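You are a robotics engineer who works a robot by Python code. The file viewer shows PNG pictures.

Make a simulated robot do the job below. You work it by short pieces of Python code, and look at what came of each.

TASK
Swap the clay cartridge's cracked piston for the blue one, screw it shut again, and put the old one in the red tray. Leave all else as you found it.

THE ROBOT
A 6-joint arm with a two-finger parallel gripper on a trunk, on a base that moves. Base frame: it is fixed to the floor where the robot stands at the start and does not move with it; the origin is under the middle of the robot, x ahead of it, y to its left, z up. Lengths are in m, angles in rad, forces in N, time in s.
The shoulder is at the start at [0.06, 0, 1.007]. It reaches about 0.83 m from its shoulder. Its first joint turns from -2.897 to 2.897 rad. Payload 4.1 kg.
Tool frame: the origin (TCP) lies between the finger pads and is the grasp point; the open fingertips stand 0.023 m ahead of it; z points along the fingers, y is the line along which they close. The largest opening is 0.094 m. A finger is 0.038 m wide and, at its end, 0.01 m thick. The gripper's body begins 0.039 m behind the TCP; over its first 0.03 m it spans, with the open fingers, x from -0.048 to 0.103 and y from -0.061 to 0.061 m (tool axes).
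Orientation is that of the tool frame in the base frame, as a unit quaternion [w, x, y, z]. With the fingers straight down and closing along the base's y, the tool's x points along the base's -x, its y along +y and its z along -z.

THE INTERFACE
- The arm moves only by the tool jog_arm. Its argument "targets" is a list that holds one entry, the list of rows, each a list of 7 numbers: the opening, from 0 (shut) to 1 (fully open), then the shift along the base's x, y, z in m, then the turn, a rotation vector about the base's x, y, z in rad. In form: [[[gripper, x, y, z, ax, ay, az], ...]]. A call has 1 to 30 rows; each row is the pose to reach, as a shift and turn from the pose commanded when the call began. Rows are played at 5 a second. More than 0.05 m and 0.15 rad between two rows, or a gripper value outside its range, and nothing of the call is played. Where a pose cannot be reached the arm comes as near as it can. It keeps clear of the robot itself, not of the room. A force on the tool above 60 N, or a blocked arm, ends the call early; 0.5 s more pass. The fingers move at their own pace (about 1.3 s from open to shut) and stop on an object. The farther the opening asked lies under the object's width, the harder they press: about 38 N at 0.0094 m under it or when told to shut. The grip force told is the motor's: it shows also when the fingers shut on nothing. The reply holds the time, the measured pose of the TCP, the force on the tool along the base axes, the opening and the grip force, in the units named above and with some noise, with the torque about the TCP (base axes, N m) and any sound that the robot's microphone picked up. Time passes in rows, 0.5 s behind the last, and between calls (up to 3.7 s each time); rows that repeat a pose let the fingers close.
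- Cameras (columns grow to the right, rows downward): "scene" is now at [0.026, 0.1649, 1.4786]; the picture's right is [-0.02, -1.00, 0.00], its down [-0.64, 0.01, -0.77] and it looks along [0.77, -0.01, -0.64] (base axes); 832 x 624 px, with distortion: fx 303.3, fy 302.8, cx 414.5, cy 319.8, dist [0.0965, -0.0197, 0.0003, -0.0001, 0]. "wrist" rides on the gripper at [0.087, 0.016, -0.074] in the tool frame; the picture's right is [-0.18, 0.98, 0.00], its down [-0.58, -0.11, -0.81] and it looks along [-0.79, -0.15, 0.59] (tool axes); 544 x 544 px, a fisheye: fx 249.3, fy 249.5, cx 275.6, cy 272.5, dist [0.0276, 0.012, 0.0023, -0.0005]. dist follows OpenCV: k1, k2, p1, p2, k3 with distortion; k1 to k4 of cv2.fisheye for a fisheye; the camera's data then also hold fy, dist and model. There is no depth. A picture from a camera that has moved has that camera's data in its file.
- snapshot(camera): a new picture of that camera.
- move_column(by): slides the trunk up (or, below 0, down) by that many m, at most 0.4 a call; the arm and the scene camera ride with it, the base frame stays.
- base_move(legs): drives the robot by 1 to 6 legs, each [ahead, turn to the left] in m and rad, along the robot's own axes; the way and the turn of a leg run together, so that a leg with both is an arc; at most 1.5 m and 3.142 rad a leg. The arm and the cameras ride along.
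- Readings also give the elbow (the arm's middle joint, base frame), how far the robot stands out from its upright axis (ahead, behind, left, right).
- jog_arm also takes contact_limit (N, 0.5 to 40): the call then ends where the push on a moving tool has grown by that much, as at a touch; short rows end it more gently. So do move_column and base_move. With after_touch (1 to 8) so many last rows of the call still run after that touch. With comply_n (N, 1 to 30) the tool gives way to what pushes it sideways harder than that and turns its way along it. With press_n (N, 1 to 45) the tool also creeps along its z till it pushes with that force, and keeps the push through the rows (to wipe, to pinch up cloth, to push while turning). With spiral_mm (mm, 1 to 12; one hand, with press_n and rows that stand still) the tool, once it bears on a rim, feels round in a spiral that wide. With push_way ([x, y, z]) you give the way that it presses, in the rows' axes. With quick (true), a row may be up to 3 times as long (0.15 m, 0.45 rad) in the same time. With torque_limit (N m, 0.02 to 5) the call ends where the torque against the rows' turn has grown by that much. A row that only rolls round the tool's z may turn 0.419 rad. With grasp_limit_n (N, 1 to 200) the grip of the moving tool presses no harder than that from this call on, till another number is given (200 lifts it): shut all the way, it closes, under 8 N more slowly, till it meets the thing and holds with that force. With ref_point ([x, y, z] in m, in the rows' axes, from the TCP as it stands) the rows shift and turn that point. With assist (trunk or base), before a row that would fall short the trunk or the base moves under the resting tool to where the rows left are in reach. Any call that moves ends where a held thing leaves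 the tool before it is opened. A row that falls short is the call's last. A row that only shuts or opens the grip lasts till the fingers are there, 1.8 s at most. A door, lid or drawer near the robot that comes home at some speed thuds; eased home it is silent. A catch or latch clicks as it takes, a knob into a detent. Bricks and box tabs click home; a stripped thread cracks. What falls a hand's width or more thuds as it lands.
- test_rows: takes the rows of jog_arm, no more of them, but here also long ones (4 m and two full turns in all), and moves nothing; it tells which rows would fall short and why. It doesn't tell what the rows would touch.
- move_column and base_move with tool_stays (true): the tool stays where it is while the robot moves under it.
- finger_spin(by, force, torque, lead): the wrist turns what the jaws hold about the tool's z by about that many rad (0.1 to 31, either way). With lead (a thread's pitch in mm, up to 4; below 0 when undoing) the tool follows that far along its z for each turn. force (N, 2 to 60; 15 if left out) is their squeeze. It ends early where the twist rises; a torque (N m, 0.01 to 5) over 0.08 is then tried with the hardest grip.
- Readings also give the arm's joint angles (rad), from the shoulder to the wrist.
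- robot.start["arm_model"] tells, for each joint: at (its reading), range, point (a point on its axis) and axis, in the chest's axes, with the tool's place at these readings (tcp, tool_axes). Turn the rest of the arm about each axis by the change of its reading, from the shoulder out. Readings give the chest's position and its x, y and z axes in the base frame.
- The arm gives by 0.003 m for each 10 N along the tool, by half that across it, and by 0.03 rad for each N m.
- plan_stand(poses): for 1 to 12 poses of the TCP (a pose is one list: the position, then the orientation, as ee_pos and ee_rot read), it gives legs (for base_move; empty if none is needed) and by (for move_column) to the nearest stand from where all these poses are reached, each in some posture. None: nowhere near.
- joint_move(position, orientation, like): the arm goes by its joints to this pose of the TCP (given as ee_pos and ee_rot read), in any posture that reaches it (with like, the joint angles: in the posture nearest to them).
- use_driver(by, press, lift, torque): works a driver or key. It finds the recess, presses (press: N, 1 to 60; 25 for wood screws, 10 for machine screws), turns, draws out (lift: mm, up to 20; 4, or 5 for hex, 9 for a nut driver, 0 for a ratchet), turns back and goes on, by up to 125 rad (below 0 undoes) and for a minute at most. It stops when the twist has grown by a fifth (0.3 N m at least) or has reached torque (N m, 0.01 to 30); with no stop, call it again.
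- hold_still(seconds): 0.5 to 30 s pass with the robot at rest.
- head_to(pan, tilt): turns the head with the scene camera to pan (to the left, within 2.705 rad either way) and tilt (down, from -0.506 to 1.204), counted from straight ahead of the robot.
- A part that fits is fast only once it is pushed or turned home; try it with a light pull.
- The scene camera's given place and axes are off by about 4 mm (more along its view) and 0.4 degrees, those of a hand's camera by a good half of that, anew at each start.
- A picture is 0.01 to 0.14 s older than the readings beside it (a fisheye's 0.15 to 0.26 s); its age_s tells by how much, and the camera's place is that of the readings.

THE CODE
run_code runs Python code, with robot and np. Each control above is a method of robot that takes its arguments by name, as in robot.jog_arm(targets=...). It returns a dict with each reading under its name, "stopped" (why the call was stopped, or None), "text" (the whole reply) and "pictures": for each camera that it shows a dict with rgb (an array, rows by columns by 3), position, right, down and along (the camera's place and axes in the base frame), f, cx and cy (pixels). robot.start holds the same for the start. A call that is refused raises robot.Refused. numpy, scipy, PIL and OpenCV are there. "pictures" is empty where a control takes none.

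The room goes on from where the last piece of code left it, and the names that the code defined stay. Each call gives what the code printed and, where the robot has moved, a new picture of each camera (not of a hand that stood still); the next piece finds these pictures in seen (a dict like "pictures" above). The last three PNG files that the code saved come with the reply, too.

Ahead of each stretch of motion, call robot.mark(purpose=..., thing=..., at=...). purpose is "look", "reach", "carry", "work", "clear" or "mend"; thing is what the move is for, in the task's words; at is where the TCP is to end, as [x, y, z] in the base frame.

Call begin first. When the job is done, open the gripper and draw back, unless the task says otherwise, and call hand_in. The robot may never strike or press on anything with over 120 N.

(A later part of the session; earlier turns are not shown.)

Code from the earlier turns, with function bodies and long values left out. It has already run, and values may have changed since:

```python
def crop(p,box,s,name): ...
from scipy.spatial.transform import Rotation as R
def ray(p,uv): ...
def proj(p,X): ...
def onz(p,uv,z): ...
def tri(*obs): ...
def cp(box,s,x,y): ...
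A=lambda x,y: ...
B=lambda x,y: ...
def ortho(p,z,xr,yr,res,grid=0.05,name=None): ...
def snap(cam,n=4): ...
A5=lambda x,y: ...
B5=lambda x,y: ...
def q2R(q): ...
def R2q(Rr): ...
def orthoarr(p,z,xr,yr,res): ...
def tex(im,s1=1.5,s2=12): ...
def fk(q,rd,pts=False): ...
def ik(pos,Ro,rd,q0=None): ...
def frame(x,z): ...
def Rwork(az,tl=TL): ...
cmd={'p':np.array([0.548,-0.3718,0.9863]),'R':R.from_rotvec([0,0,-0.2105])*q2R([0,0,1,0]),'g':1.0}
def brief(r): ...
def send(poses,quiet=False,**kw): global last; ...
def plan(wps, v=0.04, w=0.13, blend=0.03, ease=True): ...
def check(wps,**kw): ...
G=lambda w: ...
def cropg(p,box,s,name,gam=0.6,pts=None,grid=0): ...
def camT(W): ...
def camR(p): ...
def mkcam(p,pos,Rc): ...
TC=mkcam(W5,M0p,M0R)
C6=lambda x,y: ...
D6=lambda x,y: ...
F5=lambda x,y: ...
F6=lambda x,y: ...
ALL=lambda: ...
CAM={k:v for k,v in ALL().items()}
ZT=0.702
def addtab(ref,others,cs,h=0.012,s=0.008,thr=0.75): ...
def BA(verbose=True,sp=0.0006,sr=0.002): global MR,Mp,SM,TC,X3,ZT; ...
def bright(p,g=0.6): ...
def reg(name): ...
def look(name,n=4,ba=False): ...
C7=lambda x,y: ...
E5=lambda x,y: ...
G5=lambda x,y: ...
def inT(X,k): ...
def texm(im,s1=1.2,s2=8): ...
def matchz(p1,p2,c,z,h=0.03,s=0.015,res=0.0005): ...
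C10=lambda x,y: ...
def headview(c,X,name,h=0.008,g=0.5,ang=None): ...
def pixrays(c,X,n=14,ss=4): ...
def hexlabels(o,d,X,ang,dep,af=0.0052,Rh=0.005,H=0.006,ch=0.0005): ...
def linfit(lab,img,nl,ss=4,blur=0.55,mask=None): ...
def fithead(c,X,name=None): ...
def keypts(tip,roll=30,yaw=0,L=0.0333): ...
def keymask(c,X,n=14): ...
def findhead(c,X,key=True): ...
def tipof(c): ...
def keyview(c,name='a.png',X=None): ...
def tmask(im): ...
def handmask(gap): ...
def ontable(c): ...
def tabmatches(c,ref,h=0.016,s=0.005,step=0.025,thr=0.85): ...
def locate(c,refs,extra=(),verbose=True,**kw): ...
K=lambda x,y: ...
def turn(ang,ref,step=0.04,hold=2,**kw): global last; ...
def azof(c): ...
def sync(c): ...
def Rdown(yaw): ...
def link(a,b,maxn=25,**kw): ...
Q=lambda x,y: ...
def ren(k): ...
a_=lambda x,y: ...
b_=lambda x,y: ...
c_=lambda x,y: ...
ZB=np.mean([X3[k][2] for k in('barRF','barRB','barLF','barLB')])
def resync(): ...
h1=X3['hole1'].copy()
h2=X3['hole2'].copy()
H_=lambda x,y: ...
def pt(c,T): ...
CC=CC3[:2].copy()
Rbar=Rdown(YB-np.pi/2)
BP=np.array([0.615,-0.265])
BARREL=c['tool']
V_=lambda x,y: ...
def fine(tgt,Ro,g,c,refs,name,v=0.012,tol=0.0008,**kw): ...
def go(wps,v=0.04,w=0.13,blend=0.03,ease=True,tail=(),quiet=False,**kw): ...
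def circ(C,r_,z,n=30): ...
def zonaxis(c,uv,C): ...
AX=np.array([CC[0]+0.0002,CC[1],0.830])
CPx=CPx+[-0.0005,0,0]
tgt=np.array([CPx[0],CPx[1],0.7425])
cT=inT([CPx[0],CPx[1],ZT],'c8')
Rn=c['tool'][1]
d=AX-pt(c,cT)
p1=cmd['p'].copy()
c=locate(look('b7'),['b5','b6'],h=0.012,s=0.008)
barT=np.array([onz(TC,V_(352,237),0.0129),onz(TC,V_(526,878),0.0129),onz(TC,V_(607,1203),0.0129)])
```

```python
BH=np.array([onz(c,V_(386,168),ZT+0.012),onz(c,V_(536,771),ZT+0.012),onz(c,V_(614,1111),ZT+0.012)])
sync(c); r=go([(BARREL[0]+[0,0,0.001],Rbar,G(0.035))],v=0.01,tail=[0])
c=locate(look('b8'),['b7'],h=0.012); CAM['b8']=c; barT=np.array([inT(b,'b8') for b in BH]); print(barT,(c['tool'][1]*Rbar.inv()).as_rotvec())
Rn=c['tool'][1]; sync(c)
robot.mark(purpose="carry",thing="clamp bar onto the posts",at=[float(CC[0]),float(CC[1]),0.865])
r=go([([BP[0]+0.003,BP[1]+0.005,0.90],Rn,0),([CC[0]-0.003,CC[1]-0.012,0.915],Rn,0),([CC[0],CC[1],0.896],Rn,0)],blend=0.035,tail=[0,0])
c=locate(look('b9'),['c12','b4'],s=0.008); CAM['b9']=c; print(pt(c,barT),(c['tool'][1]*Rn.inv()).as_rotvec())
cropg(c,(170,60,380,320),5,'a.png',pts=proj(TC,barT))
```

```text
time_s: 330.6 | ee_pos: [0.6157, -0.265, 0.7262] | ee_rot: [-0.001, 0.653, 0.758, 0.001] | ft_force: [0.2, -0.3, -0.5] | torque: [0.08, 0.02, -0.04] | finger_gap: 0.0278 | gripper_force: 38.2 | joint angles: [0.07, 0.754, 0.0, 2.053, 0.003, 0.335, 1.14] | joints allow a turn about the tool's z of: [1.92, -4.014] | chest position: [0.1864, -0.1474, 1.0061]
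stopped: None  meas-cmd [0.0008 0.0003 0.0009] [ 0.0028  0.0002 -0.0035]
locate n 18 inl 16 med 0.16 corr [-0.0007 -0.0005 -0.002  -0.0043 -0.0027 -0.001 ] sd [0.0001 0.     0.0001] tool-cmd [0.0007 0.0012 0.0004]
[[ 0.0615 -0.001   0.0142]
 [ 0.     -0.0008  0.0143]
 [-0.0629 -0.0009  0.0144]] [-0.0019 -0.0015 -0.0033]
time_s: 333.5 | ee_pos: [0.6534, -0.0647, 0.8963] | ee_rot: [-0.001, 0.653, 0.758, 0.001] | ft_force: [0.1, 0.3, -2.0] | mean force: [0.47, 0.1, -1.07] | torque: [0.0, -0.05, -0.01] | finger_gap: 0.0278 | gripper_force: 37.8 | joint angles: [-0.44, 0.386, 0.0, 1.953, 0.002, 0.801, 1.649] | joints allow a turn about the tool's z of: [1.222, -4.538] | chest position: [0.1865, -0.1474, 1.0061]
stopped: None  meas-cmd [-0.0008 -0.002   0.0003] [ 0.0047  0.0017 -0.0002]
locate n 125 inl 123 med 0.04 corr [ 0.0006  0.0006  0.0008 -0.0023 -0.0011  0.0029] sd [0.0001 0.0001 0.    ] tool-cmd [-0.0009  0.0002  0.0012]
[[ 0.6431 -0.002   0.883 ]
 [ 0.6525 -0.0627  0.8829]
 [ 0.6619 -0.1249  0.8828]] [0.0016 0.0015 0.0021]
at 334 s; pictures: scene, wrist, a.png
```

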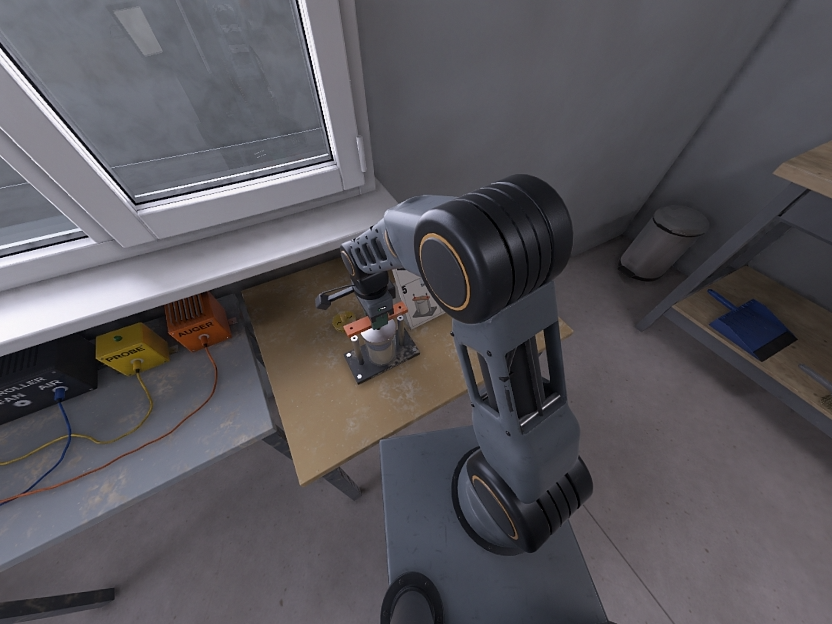

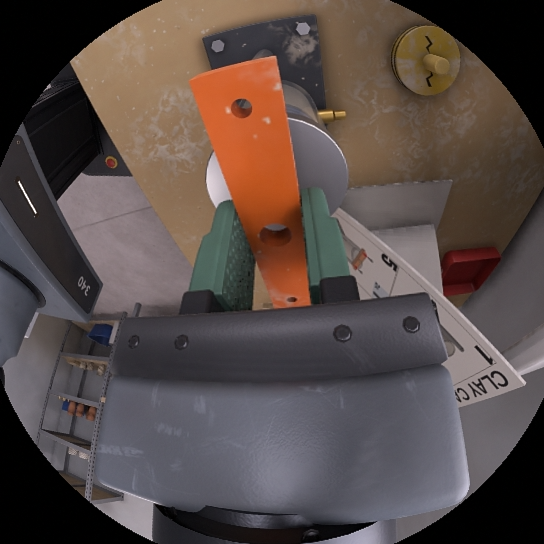

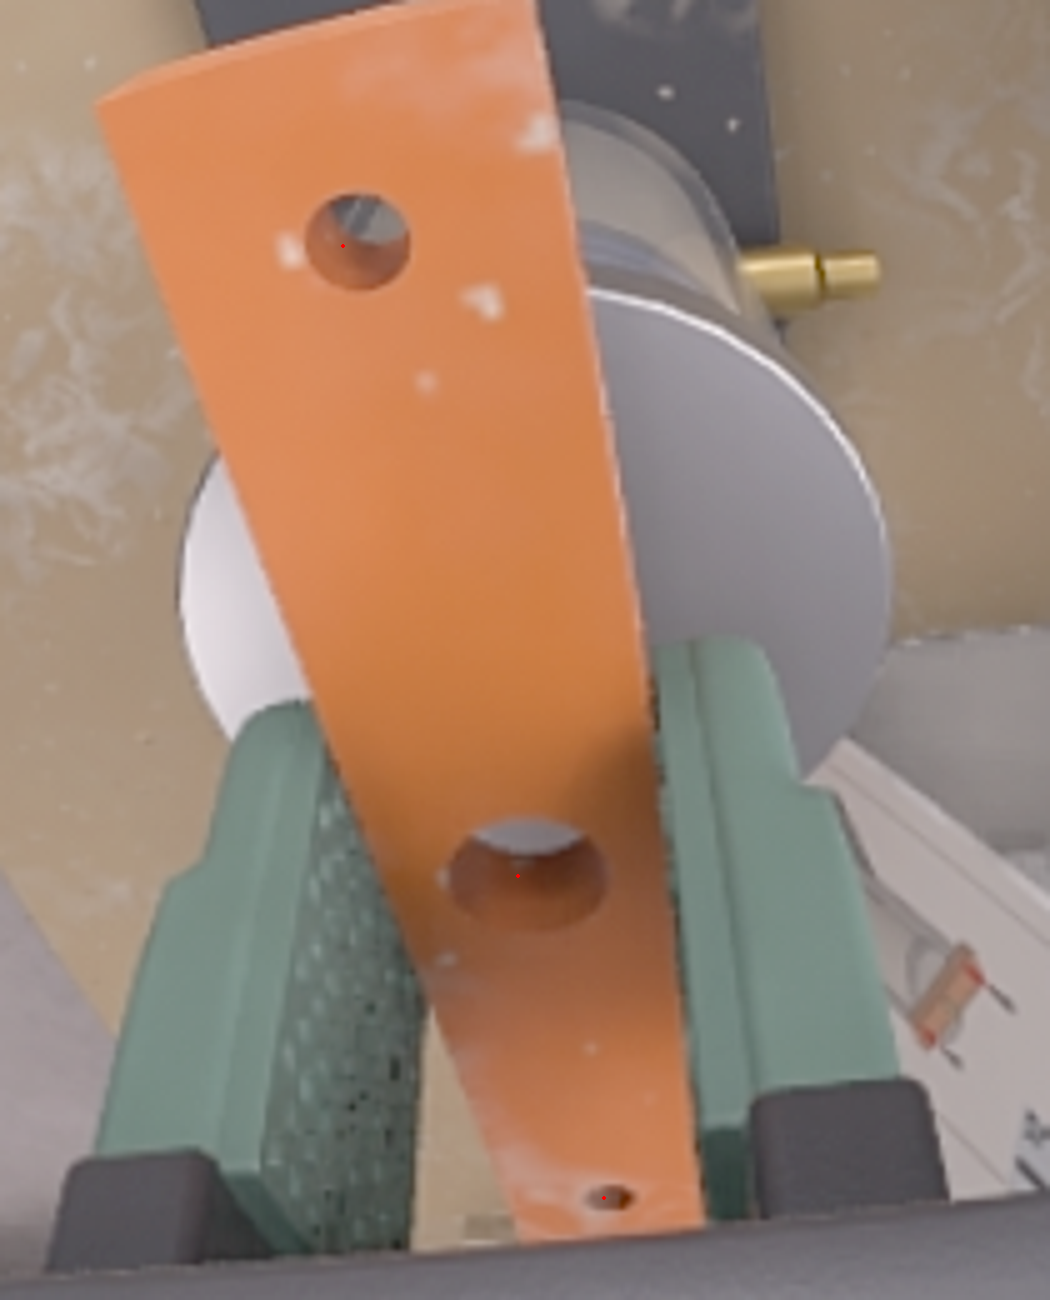

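```python
barT=np.array([onz(TC,V_(358,242),0.0141),onz(TC,V_(528,875),0.0141),onz(TC,V_(609,1197),0.0141)]); print(barT,np.linalg.norm(barT[0]-barT[2]))
PL=tri((CAM['c12'],V_(417,107)),(CAM['p1'],V_(416,172)),(CAM['c1'],V_(381,151)),(CAM['n6'],V_(302,384)),(CAM['p3'],V_(307,346)),(CAM['c11'],V_(378,174))); print(PL); PL=PL[0]
PR=np.mean([onz(CAM['c12'],V_(602,964),PL[2]),onz(CAM['p1'],V_(616,1102),PL[2]),onz(CAM['c1'],V_(590,1019),PL[2])],0); print(PR,np.linalg.norm(PL-PR),(PL+PR)/2)
KN=onz(CAM['c12'],V_(533,772),0.8648); print(KN)
def barerr(c):
    Bw=pt(c,barT); a=np.arctan2(*(PL-PR)[[1,0]])-np.arctan2(*(Bw[0]-Bw[2])[[1,0]])
    ctr=(KN+ (PL+PR)/2)/2
    return np.array([ctr[0],ctr[1],ZB])-Bw[1],a,PL-Bw[0],PR-Bw[2]
d,a,*e=barerr(c); print(d,a,e)
r=go([(cmd['p']+d+[0,0,0.0235],R.from_rotvec([0,0,a])*cmd['R'],0)],v=0.005,tail=[0],quiet=True)
c=locate(look('b10'),['b9','c12']); d,a,*e=barerr(c); print(d,a,e)
Rn=R.from_rotvec([0,0,a*.8])*cmd['R']
r=go([(cmd['p']+[d[0]*.8,d[1]*.8,-0.001],Rn,0),(cmd['p']+d*[.8,.8,1]-[0,0,0.003],Rn,0)],v=0.0025,ease=False,blend=0,contact_limit=8)
c=locate(look('b11'),['b9','c12','c11']); CAM['b11']=c; print(barerr(c))
cropg(c,(170,60,380,320),5,'a.png',pts=proj(c,circ(PL,0.003,PL[2],12)+[KN]))
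```

```text
[[ 0.0615  0.0001  0.0141]
 [ 0.0001  0.0002  0.0141]
 [-0.062  -0.0001  0.0141]] 0.12354600267751391
(array([ 0.6452, -0.0017,  0.8385]), [array([-0.01,  0.02]), array([0.04, 0.08]), array([ 0.04, -0.08]), array([-0.17, -0.05]), array([-0.12, -0.05]), array([0.11, 0.05])])
[ 0.6636 -0.1245  0.8385] 0.12410839442275909 [ 0.6544 -0.0631  0.8385]
[ 0.6543 -0.0635  0.8648]
[ 0.0009 -0.0009 -0.0311] 0.0003589488007753605 [array([ 0.001 ,  0.    , -0.0446]), array([ 0.0011, -0.0005, -0.0446])]
locate n 121 inl 119 med 0.04 corr [-0.0001  0.0007 -0.0013 -0.0005 -0.0008  0.0007] sd [0.0001 0.0001 0.    ] tool-cmd [-0.0004  0.      0.0022]
[-0.0005  0.0001 -0.0245] 0.0005924992089005876 [array([-0.0004,  0.001 , -0.0381]), array([-0.0002,  0.0005, -0.038 ])]
time_s: 337.8 | ee_pos: [0.6553, -0.0651, 0.8673] | ee_rot: [-0.001, 0.653, 0.758, 0.001] | ft_force: [0.4, 0.3, -0.4] | torque: [0.01, 0.01, -0.02] | finger_gap: 0.0278 | gripper_force: 38.1 | joint angles: [-0.436, 0.454, 0.0, 1.963, 0.002, 0.724, 1.648] | joints allow a turn about the tool's z of: [1.222, -4.538] | chest position: [0.1865, -0.1474, 1.0061] | stopped in row 12: the force on the tool changed by as much as was asked; the commanded pose now lies on the row's line, as far along as the tool got
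stopped: stopped in row 12: the force on the tool changed by as much as was asked; the commanded pose now lies on the row's line, as far along as the tool got  meas-cmd [0. 0. 0.] [ 0.0047  0.0017 -0.0005]
locate n 183 inl 182 med 0.03 corr [-0.0002  0.0001 -0.0005  0.0008  0.0002 -0.0004] sd [0.0001 0.0001 0.    ] tool-cmd [-0.0003  0.0017 -0.0013]
(array([-0.0008, -0.0001,  0.0001]), np.float64(0.0003729063553123968), array([-0.0007,  0.0008, -0.0135]), array([-0.0005,  0.0003, -0.0134]))
at 338 s; pictures: scene, wrist, a.png
```

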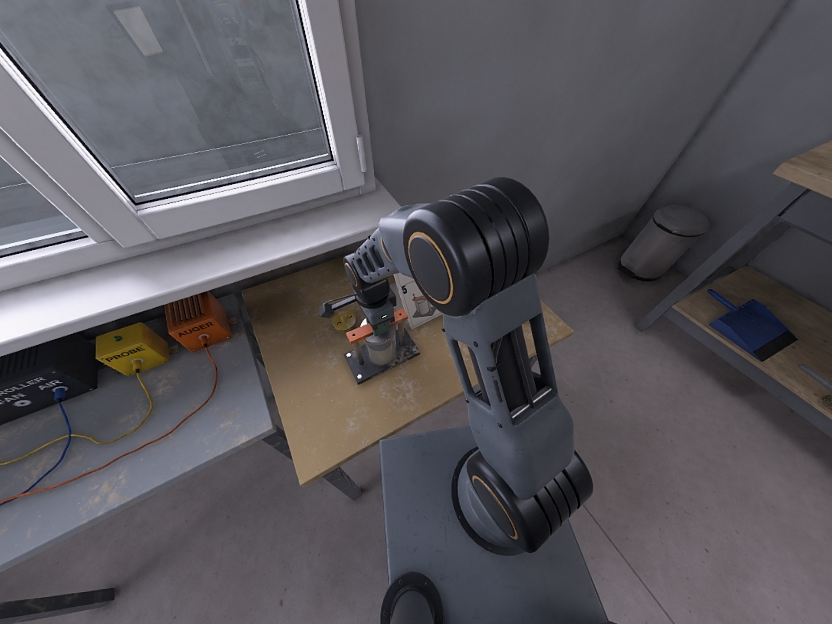

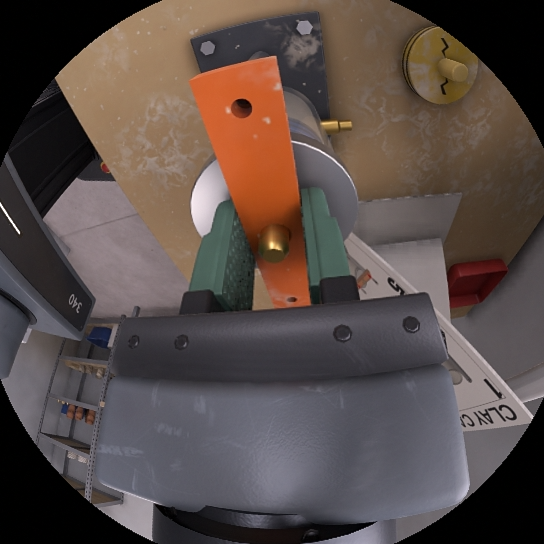

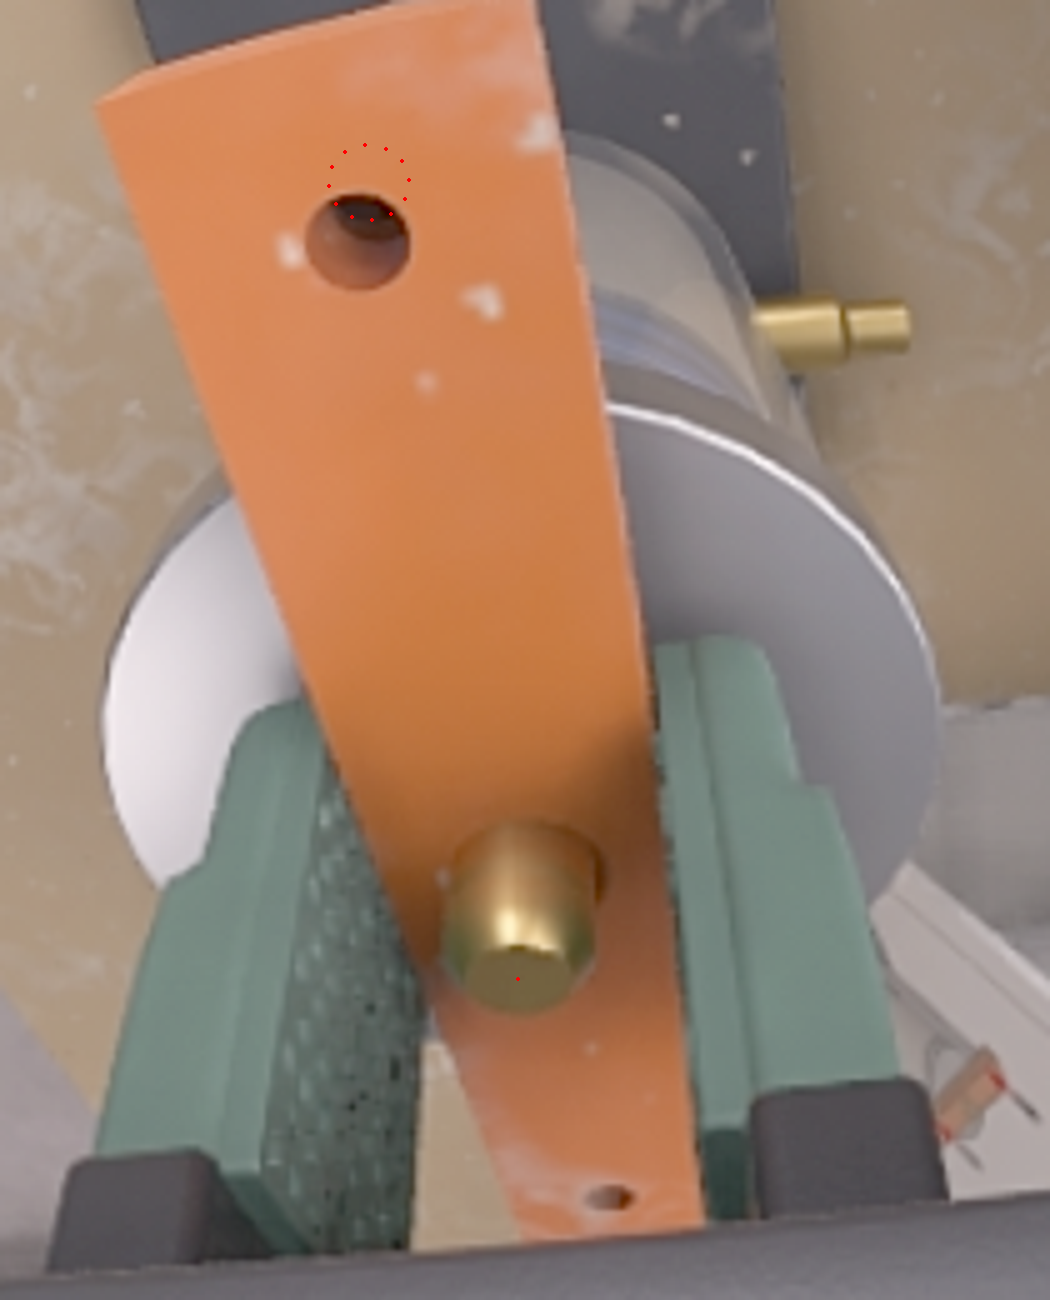

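```python
sync(c); p1=cmd['p']+[-0.0007,0.0004,0]
r=send([(p1,cmd['R'],0)]*2,quiet=True)
c=locate(look('b12'),['b11']); print(barerr(c))
robot.mark(purpose="clear",thing="clamp bar",at=[float(CC[0]),float(CC[1]),0.90])
r=send([(p1,cmd['R'],G(0.04)),(p1+[0,0,0.008],cmd['R'],G(0.04)),(p1+[0,0,0.025],cmd['R'],G(0.04)),(p1+[0,0,0.032],cmd['R'],G(0.04))],quiet=True)
c=locate(look('b13'),['b9','c12'],s=0.008); CAM['b13']=c
cropg(c,(170,60,380,320),5,'a.png',pts=proj(c,circ(PL,0.0033,ZB,12)+circ(PR,0.0033,ZB,8)+[KN]))
H8=lambda x,y:cp((180,130),7,x,y); H4=lambda x,y:cp((220,130),7,x,y); H5=lambda x,y:cp((180,150),9,x,y)
print(tri((CAM['h8'],H8(185,581)),(CAM['h4'],H4(388,502)),(CAM['h5'],H5(199,587)),(CAM['h7'],H5(173,795))))
```

```text
locate n 61 inl 60 med 0.03 corr [ 0.0015  0.0002 -0.0008 -0.0017  0.0001  0.0016] sd [0.0001 0.0001 0.    ] tool-cmd [ 0.0003 -0.0002 -0.    ]
(array([-0.0004, -0.0002,  0.0001]), np.float64(0.0005138779631017609), array([-0.0003,  0.0006, -0.0135]), array([-0.0001,  0.0001, -0.0134]))
locate n 132 inl 130 med 0.08 corr [ 0.0004 -0.0006 -0.0047 -0.003  -0.0007  0.0011] sd [0.0001 0.0001 0.    ] tool-cmd [-0.0002  0.0005 -0.0052]
(array([ 0.5629, -0.4059,  0.7273]), [array([0.3, 0.7]), array([-0.64, -2.04]), array([0.29, 0.24]), array([0.11, 1.07])])
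at 340 s; pictures: scene, wrist, a.png
```

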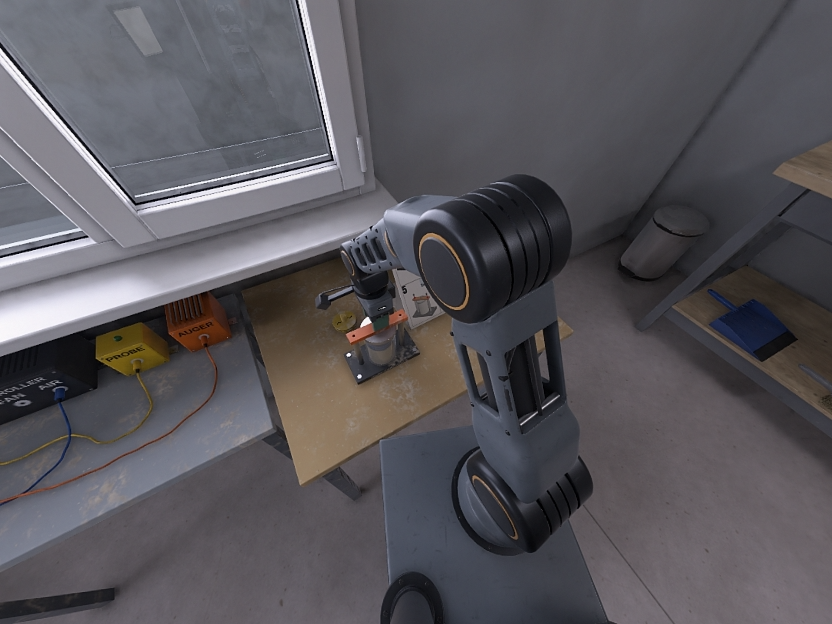

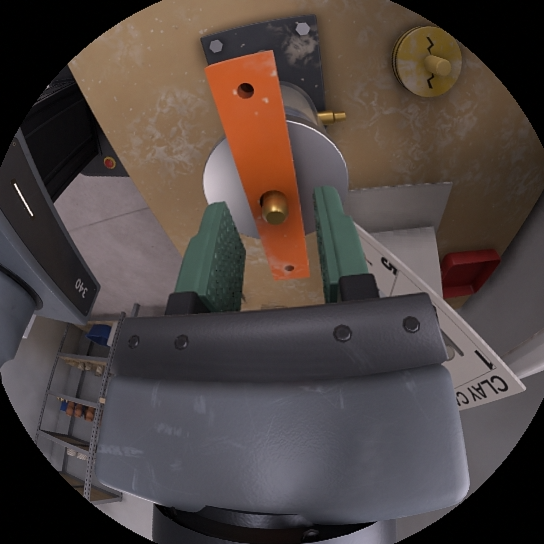

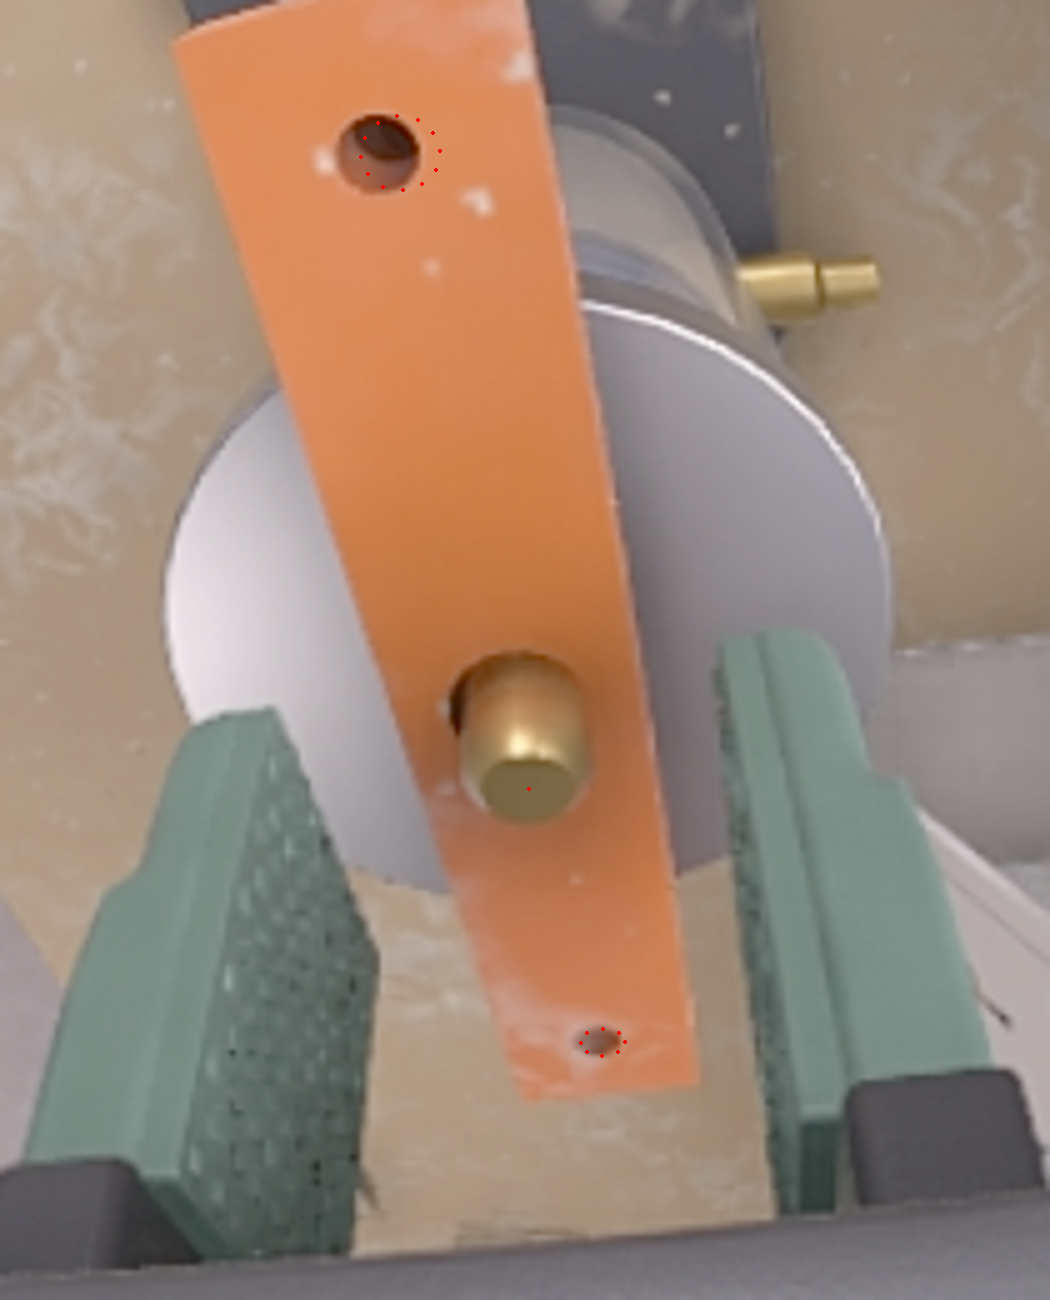

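```python
HL=onz(c,V_(378,154),ZB); HR=onz(c,V_(599,1041),ZB); print(HL-PL,HR-PR)
for z in(0.7223,0.7233,0.7243):
    print(z,onz(CAM['h8'],H8(185,581),z)-h2,onz(CAM['h5'],H5(199,587),z)-h2,onz(CAM['h7'],H5(173,795),z)-h2,onz(CAM['h8'],H8(685,480),z)-h1)
for k in('b7','b6','b5'): print(proj(CAM[k],[h1,h2]))
```

```text
[-0.0019  0.0001  0.0135] [-0.0006  0.0004  0.0135]
0.7223 [ 0.002  -0.0001  0.0102] [ 0.0024 -0.0003  0.0102] [ 0.0026 -0.0004  0.0102] [0.0001 0.0007 0.0101]
0.7233 [0.0012 0.0002 0.0112] [0.0016 0.0001 0.0112] [0.0016 0.0001 0.0112] [-0.0007  0.0007  0.0111]
0.7243 [0.0003 0.0006 0.0122] [0.0008 0.0005 0.0122] [0.0006 0.0006 0.0122] [-0.0014  0.0007  0.0121]
[[213.3444 308.5696]
 [230.2778 328.9714]]
[[214.989  293.517 ]
 [230.9054 315.2044]]
[[210.0761 323.8678]
 [227.9405 342.23  ]]
at 340 s; pictures: none, as the robot has not moved
```

```python
resync(); cmd['R']=c['tool'][1]
ZH=0.7235
robot.mark(purpose="reach",thing="right screw in the block",at=[float(h2[0]),float(h2[1]),ZH+0.018])
r=go([([0.64,-0.11,0.905],Rbar,G(0.03)),([h2[0]+0.01,h2[1]+0.06,0.87],Rbar,G(0.02)),([h2[0],h2[1],ZH+0.023+0.008],Rbar,None)],blend=0.05,tail=[G(0.02)]*2)
c=locate(look('g1'),['h1','W5','W6','h8'],h=0.012,s=0.008); CAM['g1']=c; print(c['tool'][0]-h2,(c['tool'][1]*Rbar.inv()).as_rotvec())
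cropg(c,(210,110,340,270),8,'a.png',pts=proj(c,[h1,h2,[*h1[:2],ZH],[*h2[:2],ZH]]))
```

```text
time_s: 343.0 | ee_pos: [0.5646, -0.4091, 0.7553] | ee_rot: [-0.003, 0.651, 0.759, 0.002] | ft_force: [-0.2, -0.5, 0.0] | mean force: [-0.1, 0.16, -0.65] | torque: [0.01, -0.03, 0.06] | finger_gap: 0.0198 | gripper_force: 0.1 | joint angles: [0.456, 0.702, 0.0, 1.998, 0.009, 0.445, 0.745] | joints allow a turn about the tool's z of: [2.269, -3.665] | chest position: [0.1865, -0.1475, 1.0061]
stopped: None  meas-cmd [ 0.0002 -0.0013  0.0008] [0.0069 0.0019 0.0009]
locate n 38 inl 31 med 0.21 corr [ 0.0015  0.0002  0.0002  0.0019  0.0001 -0.0016] sd [0.0001 0.0001 0.0001] tool-cmd [ 0.0009 -0.0002  0.0009]
[ 0.0009 -0.0002  0.0433] [ 0.0059  0.0024 -0.001 ]
at 343 s; pictures: scene, wrist, a.png
```

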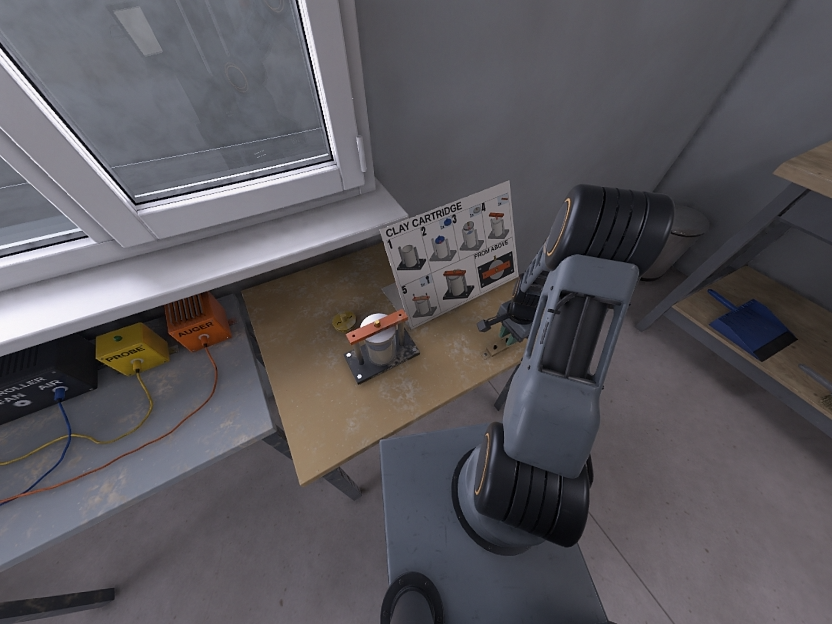

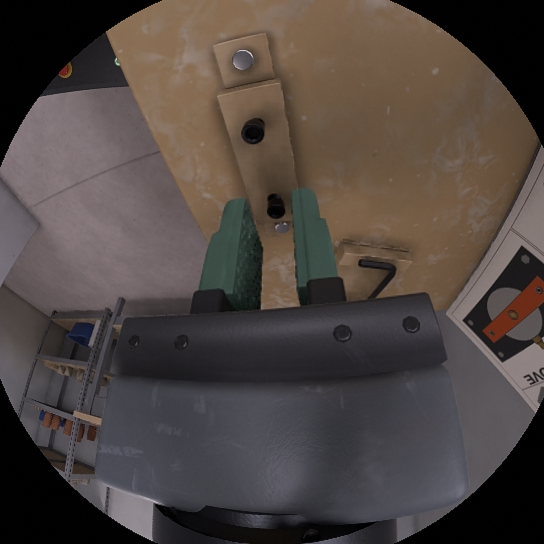

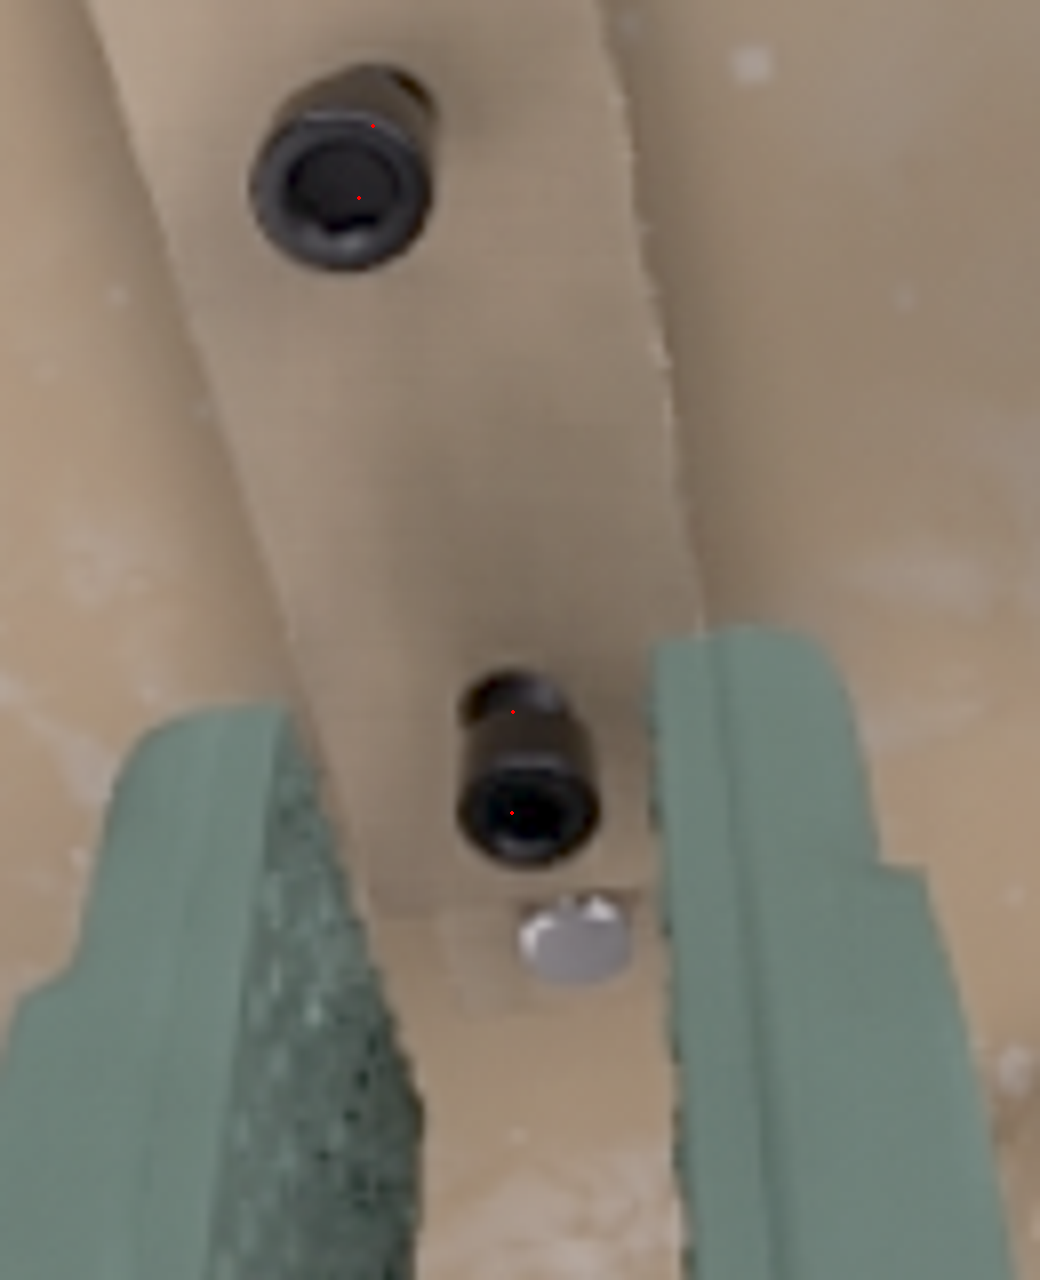

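```python
G1=lambda x,y:cp((210,110),8,x,y)
T2=tri((c,G1(528,810)),(CAM['h8'],H8(185,581)),(CAM['h5'],H5(199,587))); T1=tri((c,G1(342,188)),(CAM['h8'],H8(685,480))); print(T2,T2[0]-h2,T1,T1[0]-h1); T2=T2[0];T1=T1[0]
tgt=np.array([h2[0]+0.0002,T2[1],T2[2]+0.0185])
sync(c); go([(tgt,Rbar,G(0.016))],v=0.008,tail=[G(0.016)],quiet=True)
c=locate(look('g2'),['g1'],h=0.012); d=tgt-c['tool'][0]; print(d,(c['tool'][1]*Rbar.inv()).as_rotvec())
p1=cmd['p']+0.7*d
r=send([(p1,Rbar,G(0.016)),(p1,Rbar,0)],grasp_limit_n=22)
c=locate(look('g3'),['g1'],h=0.012); CAM['g3']=c; print(inT(T2,'g3'),inT(h2,'g3'),(c['tool'][1]*Rbar.inv()).as_rotvec())
sT=inT(h2-[0,0,0.0118],'g3'); sT[1]=0
robot.mark(purpose="carry",thing="right screw into the bar",at=[float(PR[0]),float(PR[1]),0.881])
sync(c); r=go([(cmd['p']+[0,0,0.018],None,0)],v=0.008,quiet=True)
r=go([([h2[0]+0.015,h2[1]+0.07,0.90],Rbar,0),([HR[0]-0.003,HR[1]-0.01,0.925],Rbar,0),(HR+[0,0,sT[2]+0.007],Rbar,0)],blend=0.05,tail=[0,0])
c=locate(look('g4'),['b13','c12','s1'],s=0.008); CAM['g4']=c; print(HR-pt(c,sT),(c['tool'][1]*Rbar.inv()).as_rotvec())
cropg(c,(220,150,330,270),9,'a.png',pts=np.vstack([proj(c,[HR,[*PR[:2],ZB]]),proj(TC,circ(sT,0.0026,sT[2],8)+circ(inT(T2,'g3')*[1,0,1],0.0048,inT(T2,'g3')[2],12))]))
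```

```text
(array([ 0.5655, -0.4075,  0.7236]), [array([0.01, 0.04]), array([-0.01,  0.26]), array([ 0.05, -0.3 ])]) [0.0011 0.0003 0.0115] (array([ 0.5571, -0.3637,  0.7236]), [array([-0.03, -0.05]), array([-0.04,  0.02])]) [-0.0008  0.0007  0.0114]
locate n 26 inl 26 med 0.08 corr [ 0.0003  0.0002  0.0008 -0.0008  0.0013 -0.0029] sd [0.0001 0.0001 0.0001] tool-cmd [0.0006 0.0009 0.0005]
[-0.0006 -0.0009 -0.0005] [-0.0022  0.0055 -0.0017]
time_s: 345.6 | ee_pos: [0.5637, -0.4078, 0.741] | ee_rot: [0.003, 0.651, 0.759, -0.001] | ft_force: [0.5, 0.1, -0.8] | torque: [0.01, 0.02, 0.0] | finger_gap: 0.0088 | gripper_force: 23.1 | joint angles: [0.452, 0.735, 0.0, 2.0, -0.007, 0.401, 0.763] | joints allow a turn about the tool's z of: [2.269, -3.665] | chest position: [0.1865, -0.1475, 1.0061]
stopped: None  meas-cmd [-0.0005  0.0003 -0.0008] [-0.0054 -0.0032  0.0009]
locate n 25 inl 25 med 0.07 corr [ 0.0004 -0.0004 -0.0001 -0.0013 -0.0008 -0.0017] sd [0.0001 0.0001 0.0001] tool-cmd [-0.0006  0.0008 -0.0003]
[-0.0004  0.0018  0.0179] [-0.0004  0.0006  0.0293] [-0.0059 -0.0019 -0.0016]
time_s: 349.8 | ee_pos: [0.6624, -0.1249, 0.9011] | ee_rot: [-0.002, 0.651, 0.759, 0.0] | ft_force: [0.4, -0.3, 0.6] | mean force: [0.17, 0.48, -0.37] | torque: [0.02, 0.01, 0.0] | finger_gap: 0.0088 | gripper_force: 22.8 | joint angles: [-0.29, 0.38, 0.0, 1.951, 0.005, 0.812, 1.496] | joints allow a turn about the tool's z of: [1.396, -4.363] | chest position: [0.1865, -0.1474, 1.0061]
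stopped: None  meas-cmd [-0.0007 -0.0008  0.001 ] [0.0026 0.003  0.0009]
locate n 68 inl 68 med 0.05 corr [-0.001   0.0001  0.0013 -0.0001  0.0004  0.0015] sd [0.0002 0.0002 0.0001] tool-cmd [-0.0008  0.0002  0.0013]
[ 0.0009  0.0001 -0.0083] [0.0019 0.0029 0.0018]
at 350 s; pictures: scene, wrist, a.png
```

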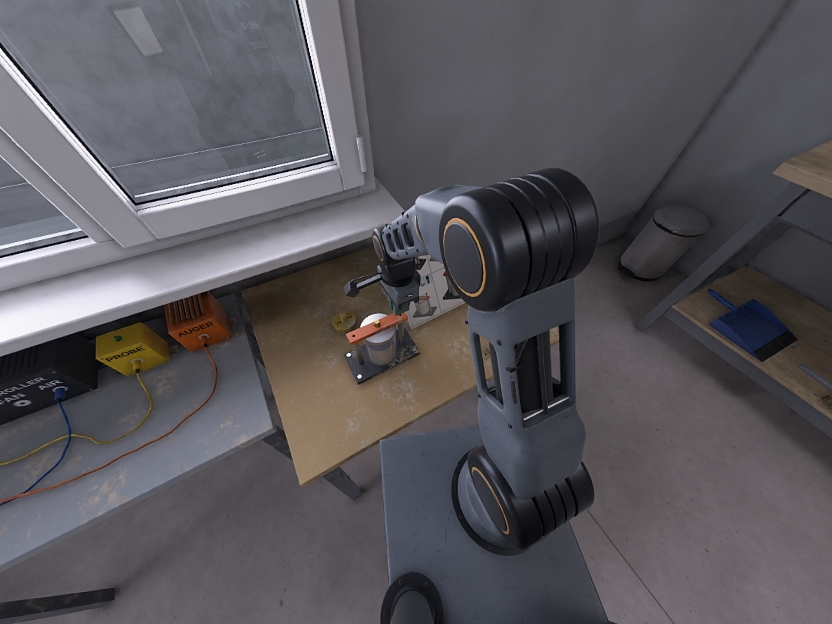

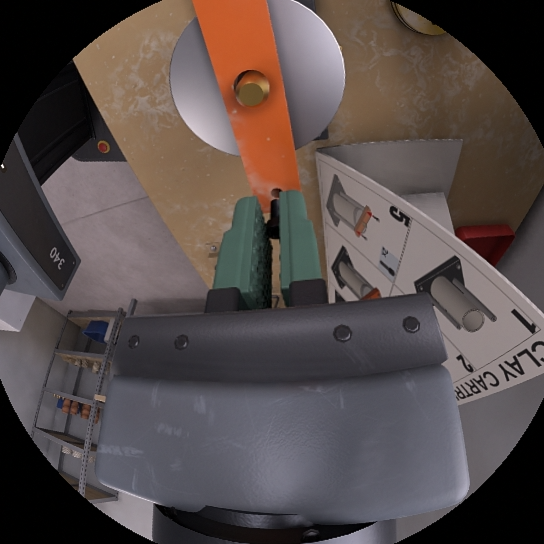

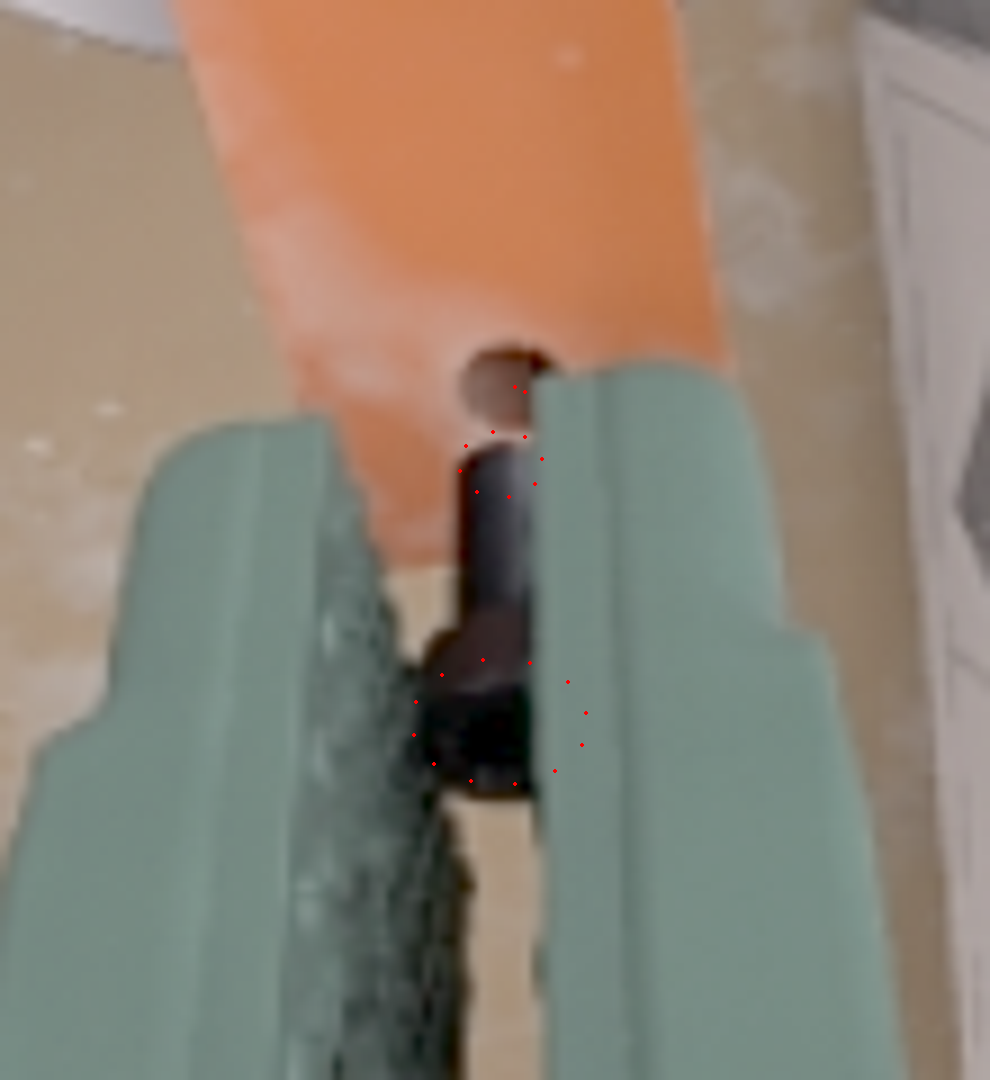

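```python
HR=onz(c,H_(513,386),ZB); print(HR-PR)
sT=np.array([-0.001,0.0001,0.0406]); d=HR-pt(c,sT)
r=go([(cmd['p']+d+[0,0,0.002],Rbar,0)],v=0.005,tail=[0],quiet=True)
c=locate(look('g5'),['g4']); d=HR-pt(c,sT); print(d)
e=(PR-HR)*[1,1,0]
r=go([(cmd['p']+[d[0]*.8,d[1]*.8,-0.0005],Rbar,0),(cmd['p']+d*[.8,.8,1]-[0,0,0.005],Rbar,0),(cmd['p']+d*[.8,.8,1]+e-[0,0,0.010],Rbar,0)],v=0.0015,ease=False,blend=0,contact_limit=4)
c=locate(look('g6'),['g4']); CAM['g6']=c; print(HR-pt(c,sT),PR-pt(c,sT))
cropg(c,(220,150,330,270),9,'a.png',pts=proj(c,circ(PR,0.0033,ZB,12)))
```

```text
[-0.0007  0.0005  0.0135]
locate n 45 inl 45 med 0.04 corr [-0.0001 -0.0001  0.0002 -0.0013 -0.001   0.0029] sd [0.0002 0.0001 0.0001] tool-cmd [ 0.0004 -0.0002  0.0021]
[-0.0012  0.0003 -0.0028]
time_s: 353.1 | ee_pos: [0.6644, -0.1247, 0.8831] | ee_rot: [-0.002, 0.651, 0.759, 0.0] | ft_force: [-0.3, 0.4, 0.2] | torque: [-0.04, 0.0, 0.02] | finger_gap: 0.0088 | gripper_force: 22.3 | joint angles: [-0.29, 0.419, 0.0, 1.958, 0.007, 0.766, 1.494] | joints allow a turn about the tool's z of: [1.396, -4.363] | chest position: [0.1865, -0.1474, 1.0061]
stopped: None  meas-cmd [ 0.0011 -0.0011  0.0026] [0.0026 0.003  0.0009]
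locate n 41 inl 41 med 0.06 corr [ 0.0011 -0.0002  0.0023 -0.0006 -0.0011  0.0012] sd [0.0002 0.0001 0.0001] tool-cmd [-0.0002 -0.      0.0029]
[-0.0004  0.0004  0.0092] [ 0.0004 -0.0001 -0.0043]
at 353 s; pictures: scene, wrist, a.png
```

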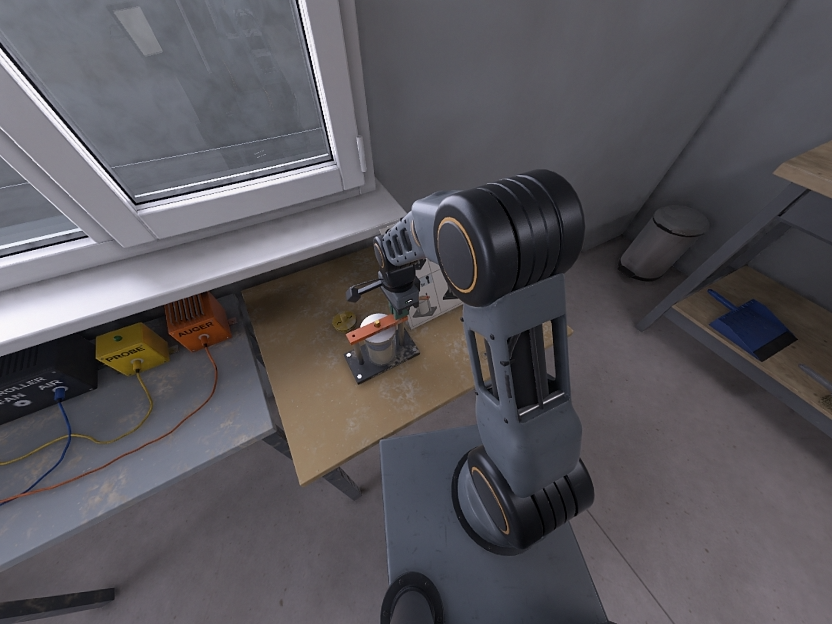

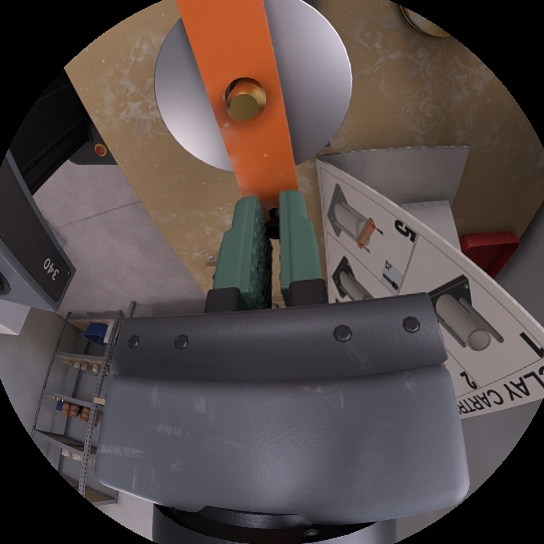

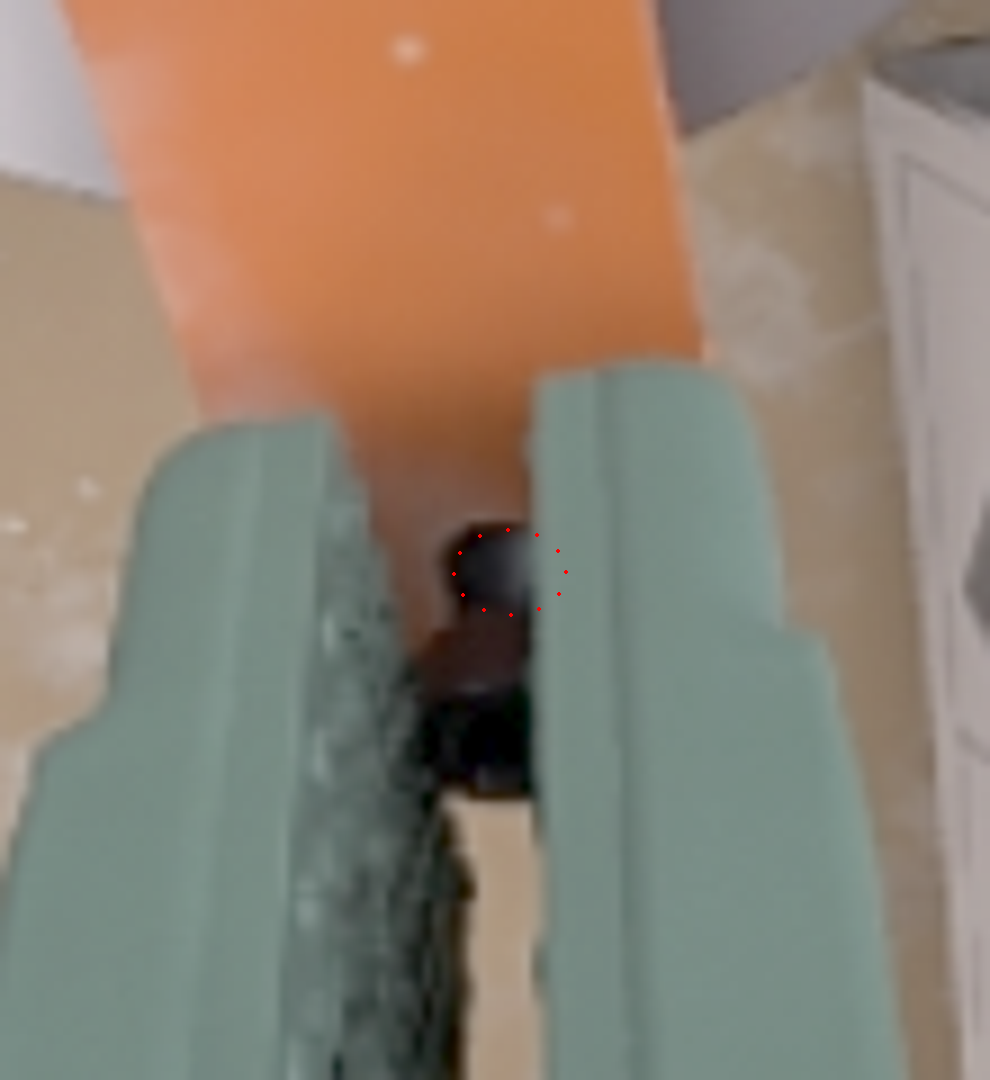

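```python
robot.mark(purpose="work",thing="right screw (screw in)",at=[float(PR[0]),float(PR[1]),0.876])
p1=cmd['p']+[0.0005,-0.0003,-0.001]
r=send([(p1,Rbar,0)]*4,press_n=5)
c=locate(look('g7'),['g4']); print(PR-pt(c,sT)); z7=c['tool'][0][2]
p1=cmd['p'].copy()
r=send([(p1,R.from_rotvec([0,0,-a])*Rbar,0) for a in(0.2,0.45,0.7,0.95,1.2,1.25)],press_n=5)
c=locate(look('g8'),['g4','s4','s5'],s=0.008); CAM['g8']=c; print(PR-pt(c,sT),c['tool'][0]-PR,c['tool'][0][2]-z7)
cropg(c,(220,150,330,270),9,'a.png',pts=proj(c,circ(PR,0.0033,ZB,12)))
```

```text
time_s: 354.1 | ee_pos: [0.6641, -0.1247, 0.8801] | ee_rot: [-0.001, 0.651, 0.759, 0.001] | ft_force: [-0.8, -0.3, 6.0] | mean force: [-0.37, 0.02, 4.57] | torque: [-0.02, 0.04, 0.0] | finger_gap: 0.0088 | gripper_force: 21.6 | joint angles: [-0.291, 0.426, 0.0, 1.958, 0.005, 0.757, 1.496] | joints allow a turn about the tool's z of: [1.396, -4.363] | chest position: [0.1862, -0.1474, 1.0062]
stopped: None  meas-cmd [0. 0. 0.] [0.0028 0.0002 0.0009]
locate n 41 inl 41 med 0.05 corr [ 0.0004 -0.0003  0.0007 -0.0001 -0.0013 -0.0004] sd [0.0002 0.0001 0.0001] tool-cmd [-0.0005  0.0012 -0.0008]
[-0.0002 -0.0002 -0.0002]
time_s: 355.8 | ee_pos: [0.6647, -0.1246, 0.8781] | ee_rot: [0.001, 0.972, 0.235, 0.002] | ft_force: [-1.3, -1.2, 5.1] | torque: [0.01, 0.06, 0.0] | finger_gap: 0.0087 | gripper_force: 22.4 | joint angles: [-0.293, 0.426, 0.0, 1.96, -0.003, 0.75, 2.752] | joints allow a turn about the tool's z of: [0.175, -5.76] | chest position: [0.1862, -0.1475, 1.0062]
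stopped: None  meas-cmd [0. 0. 0.] [0. 0. 0.]
locate n 64 inl 64 med 0.08 corr [ 0.      0.0015  0.0001 -0.0005  0.0006  0.0112] sd [0.0003 0.0003 0.0002] tool-cmd [-0.0004  0.001   0.0015]
[-0.0002 -0.0002 -0.0005] [0.0007 0.0009 0.0411] 0.00031308464623402976
at 356 s; pictures: scene, wrist, a.png
```

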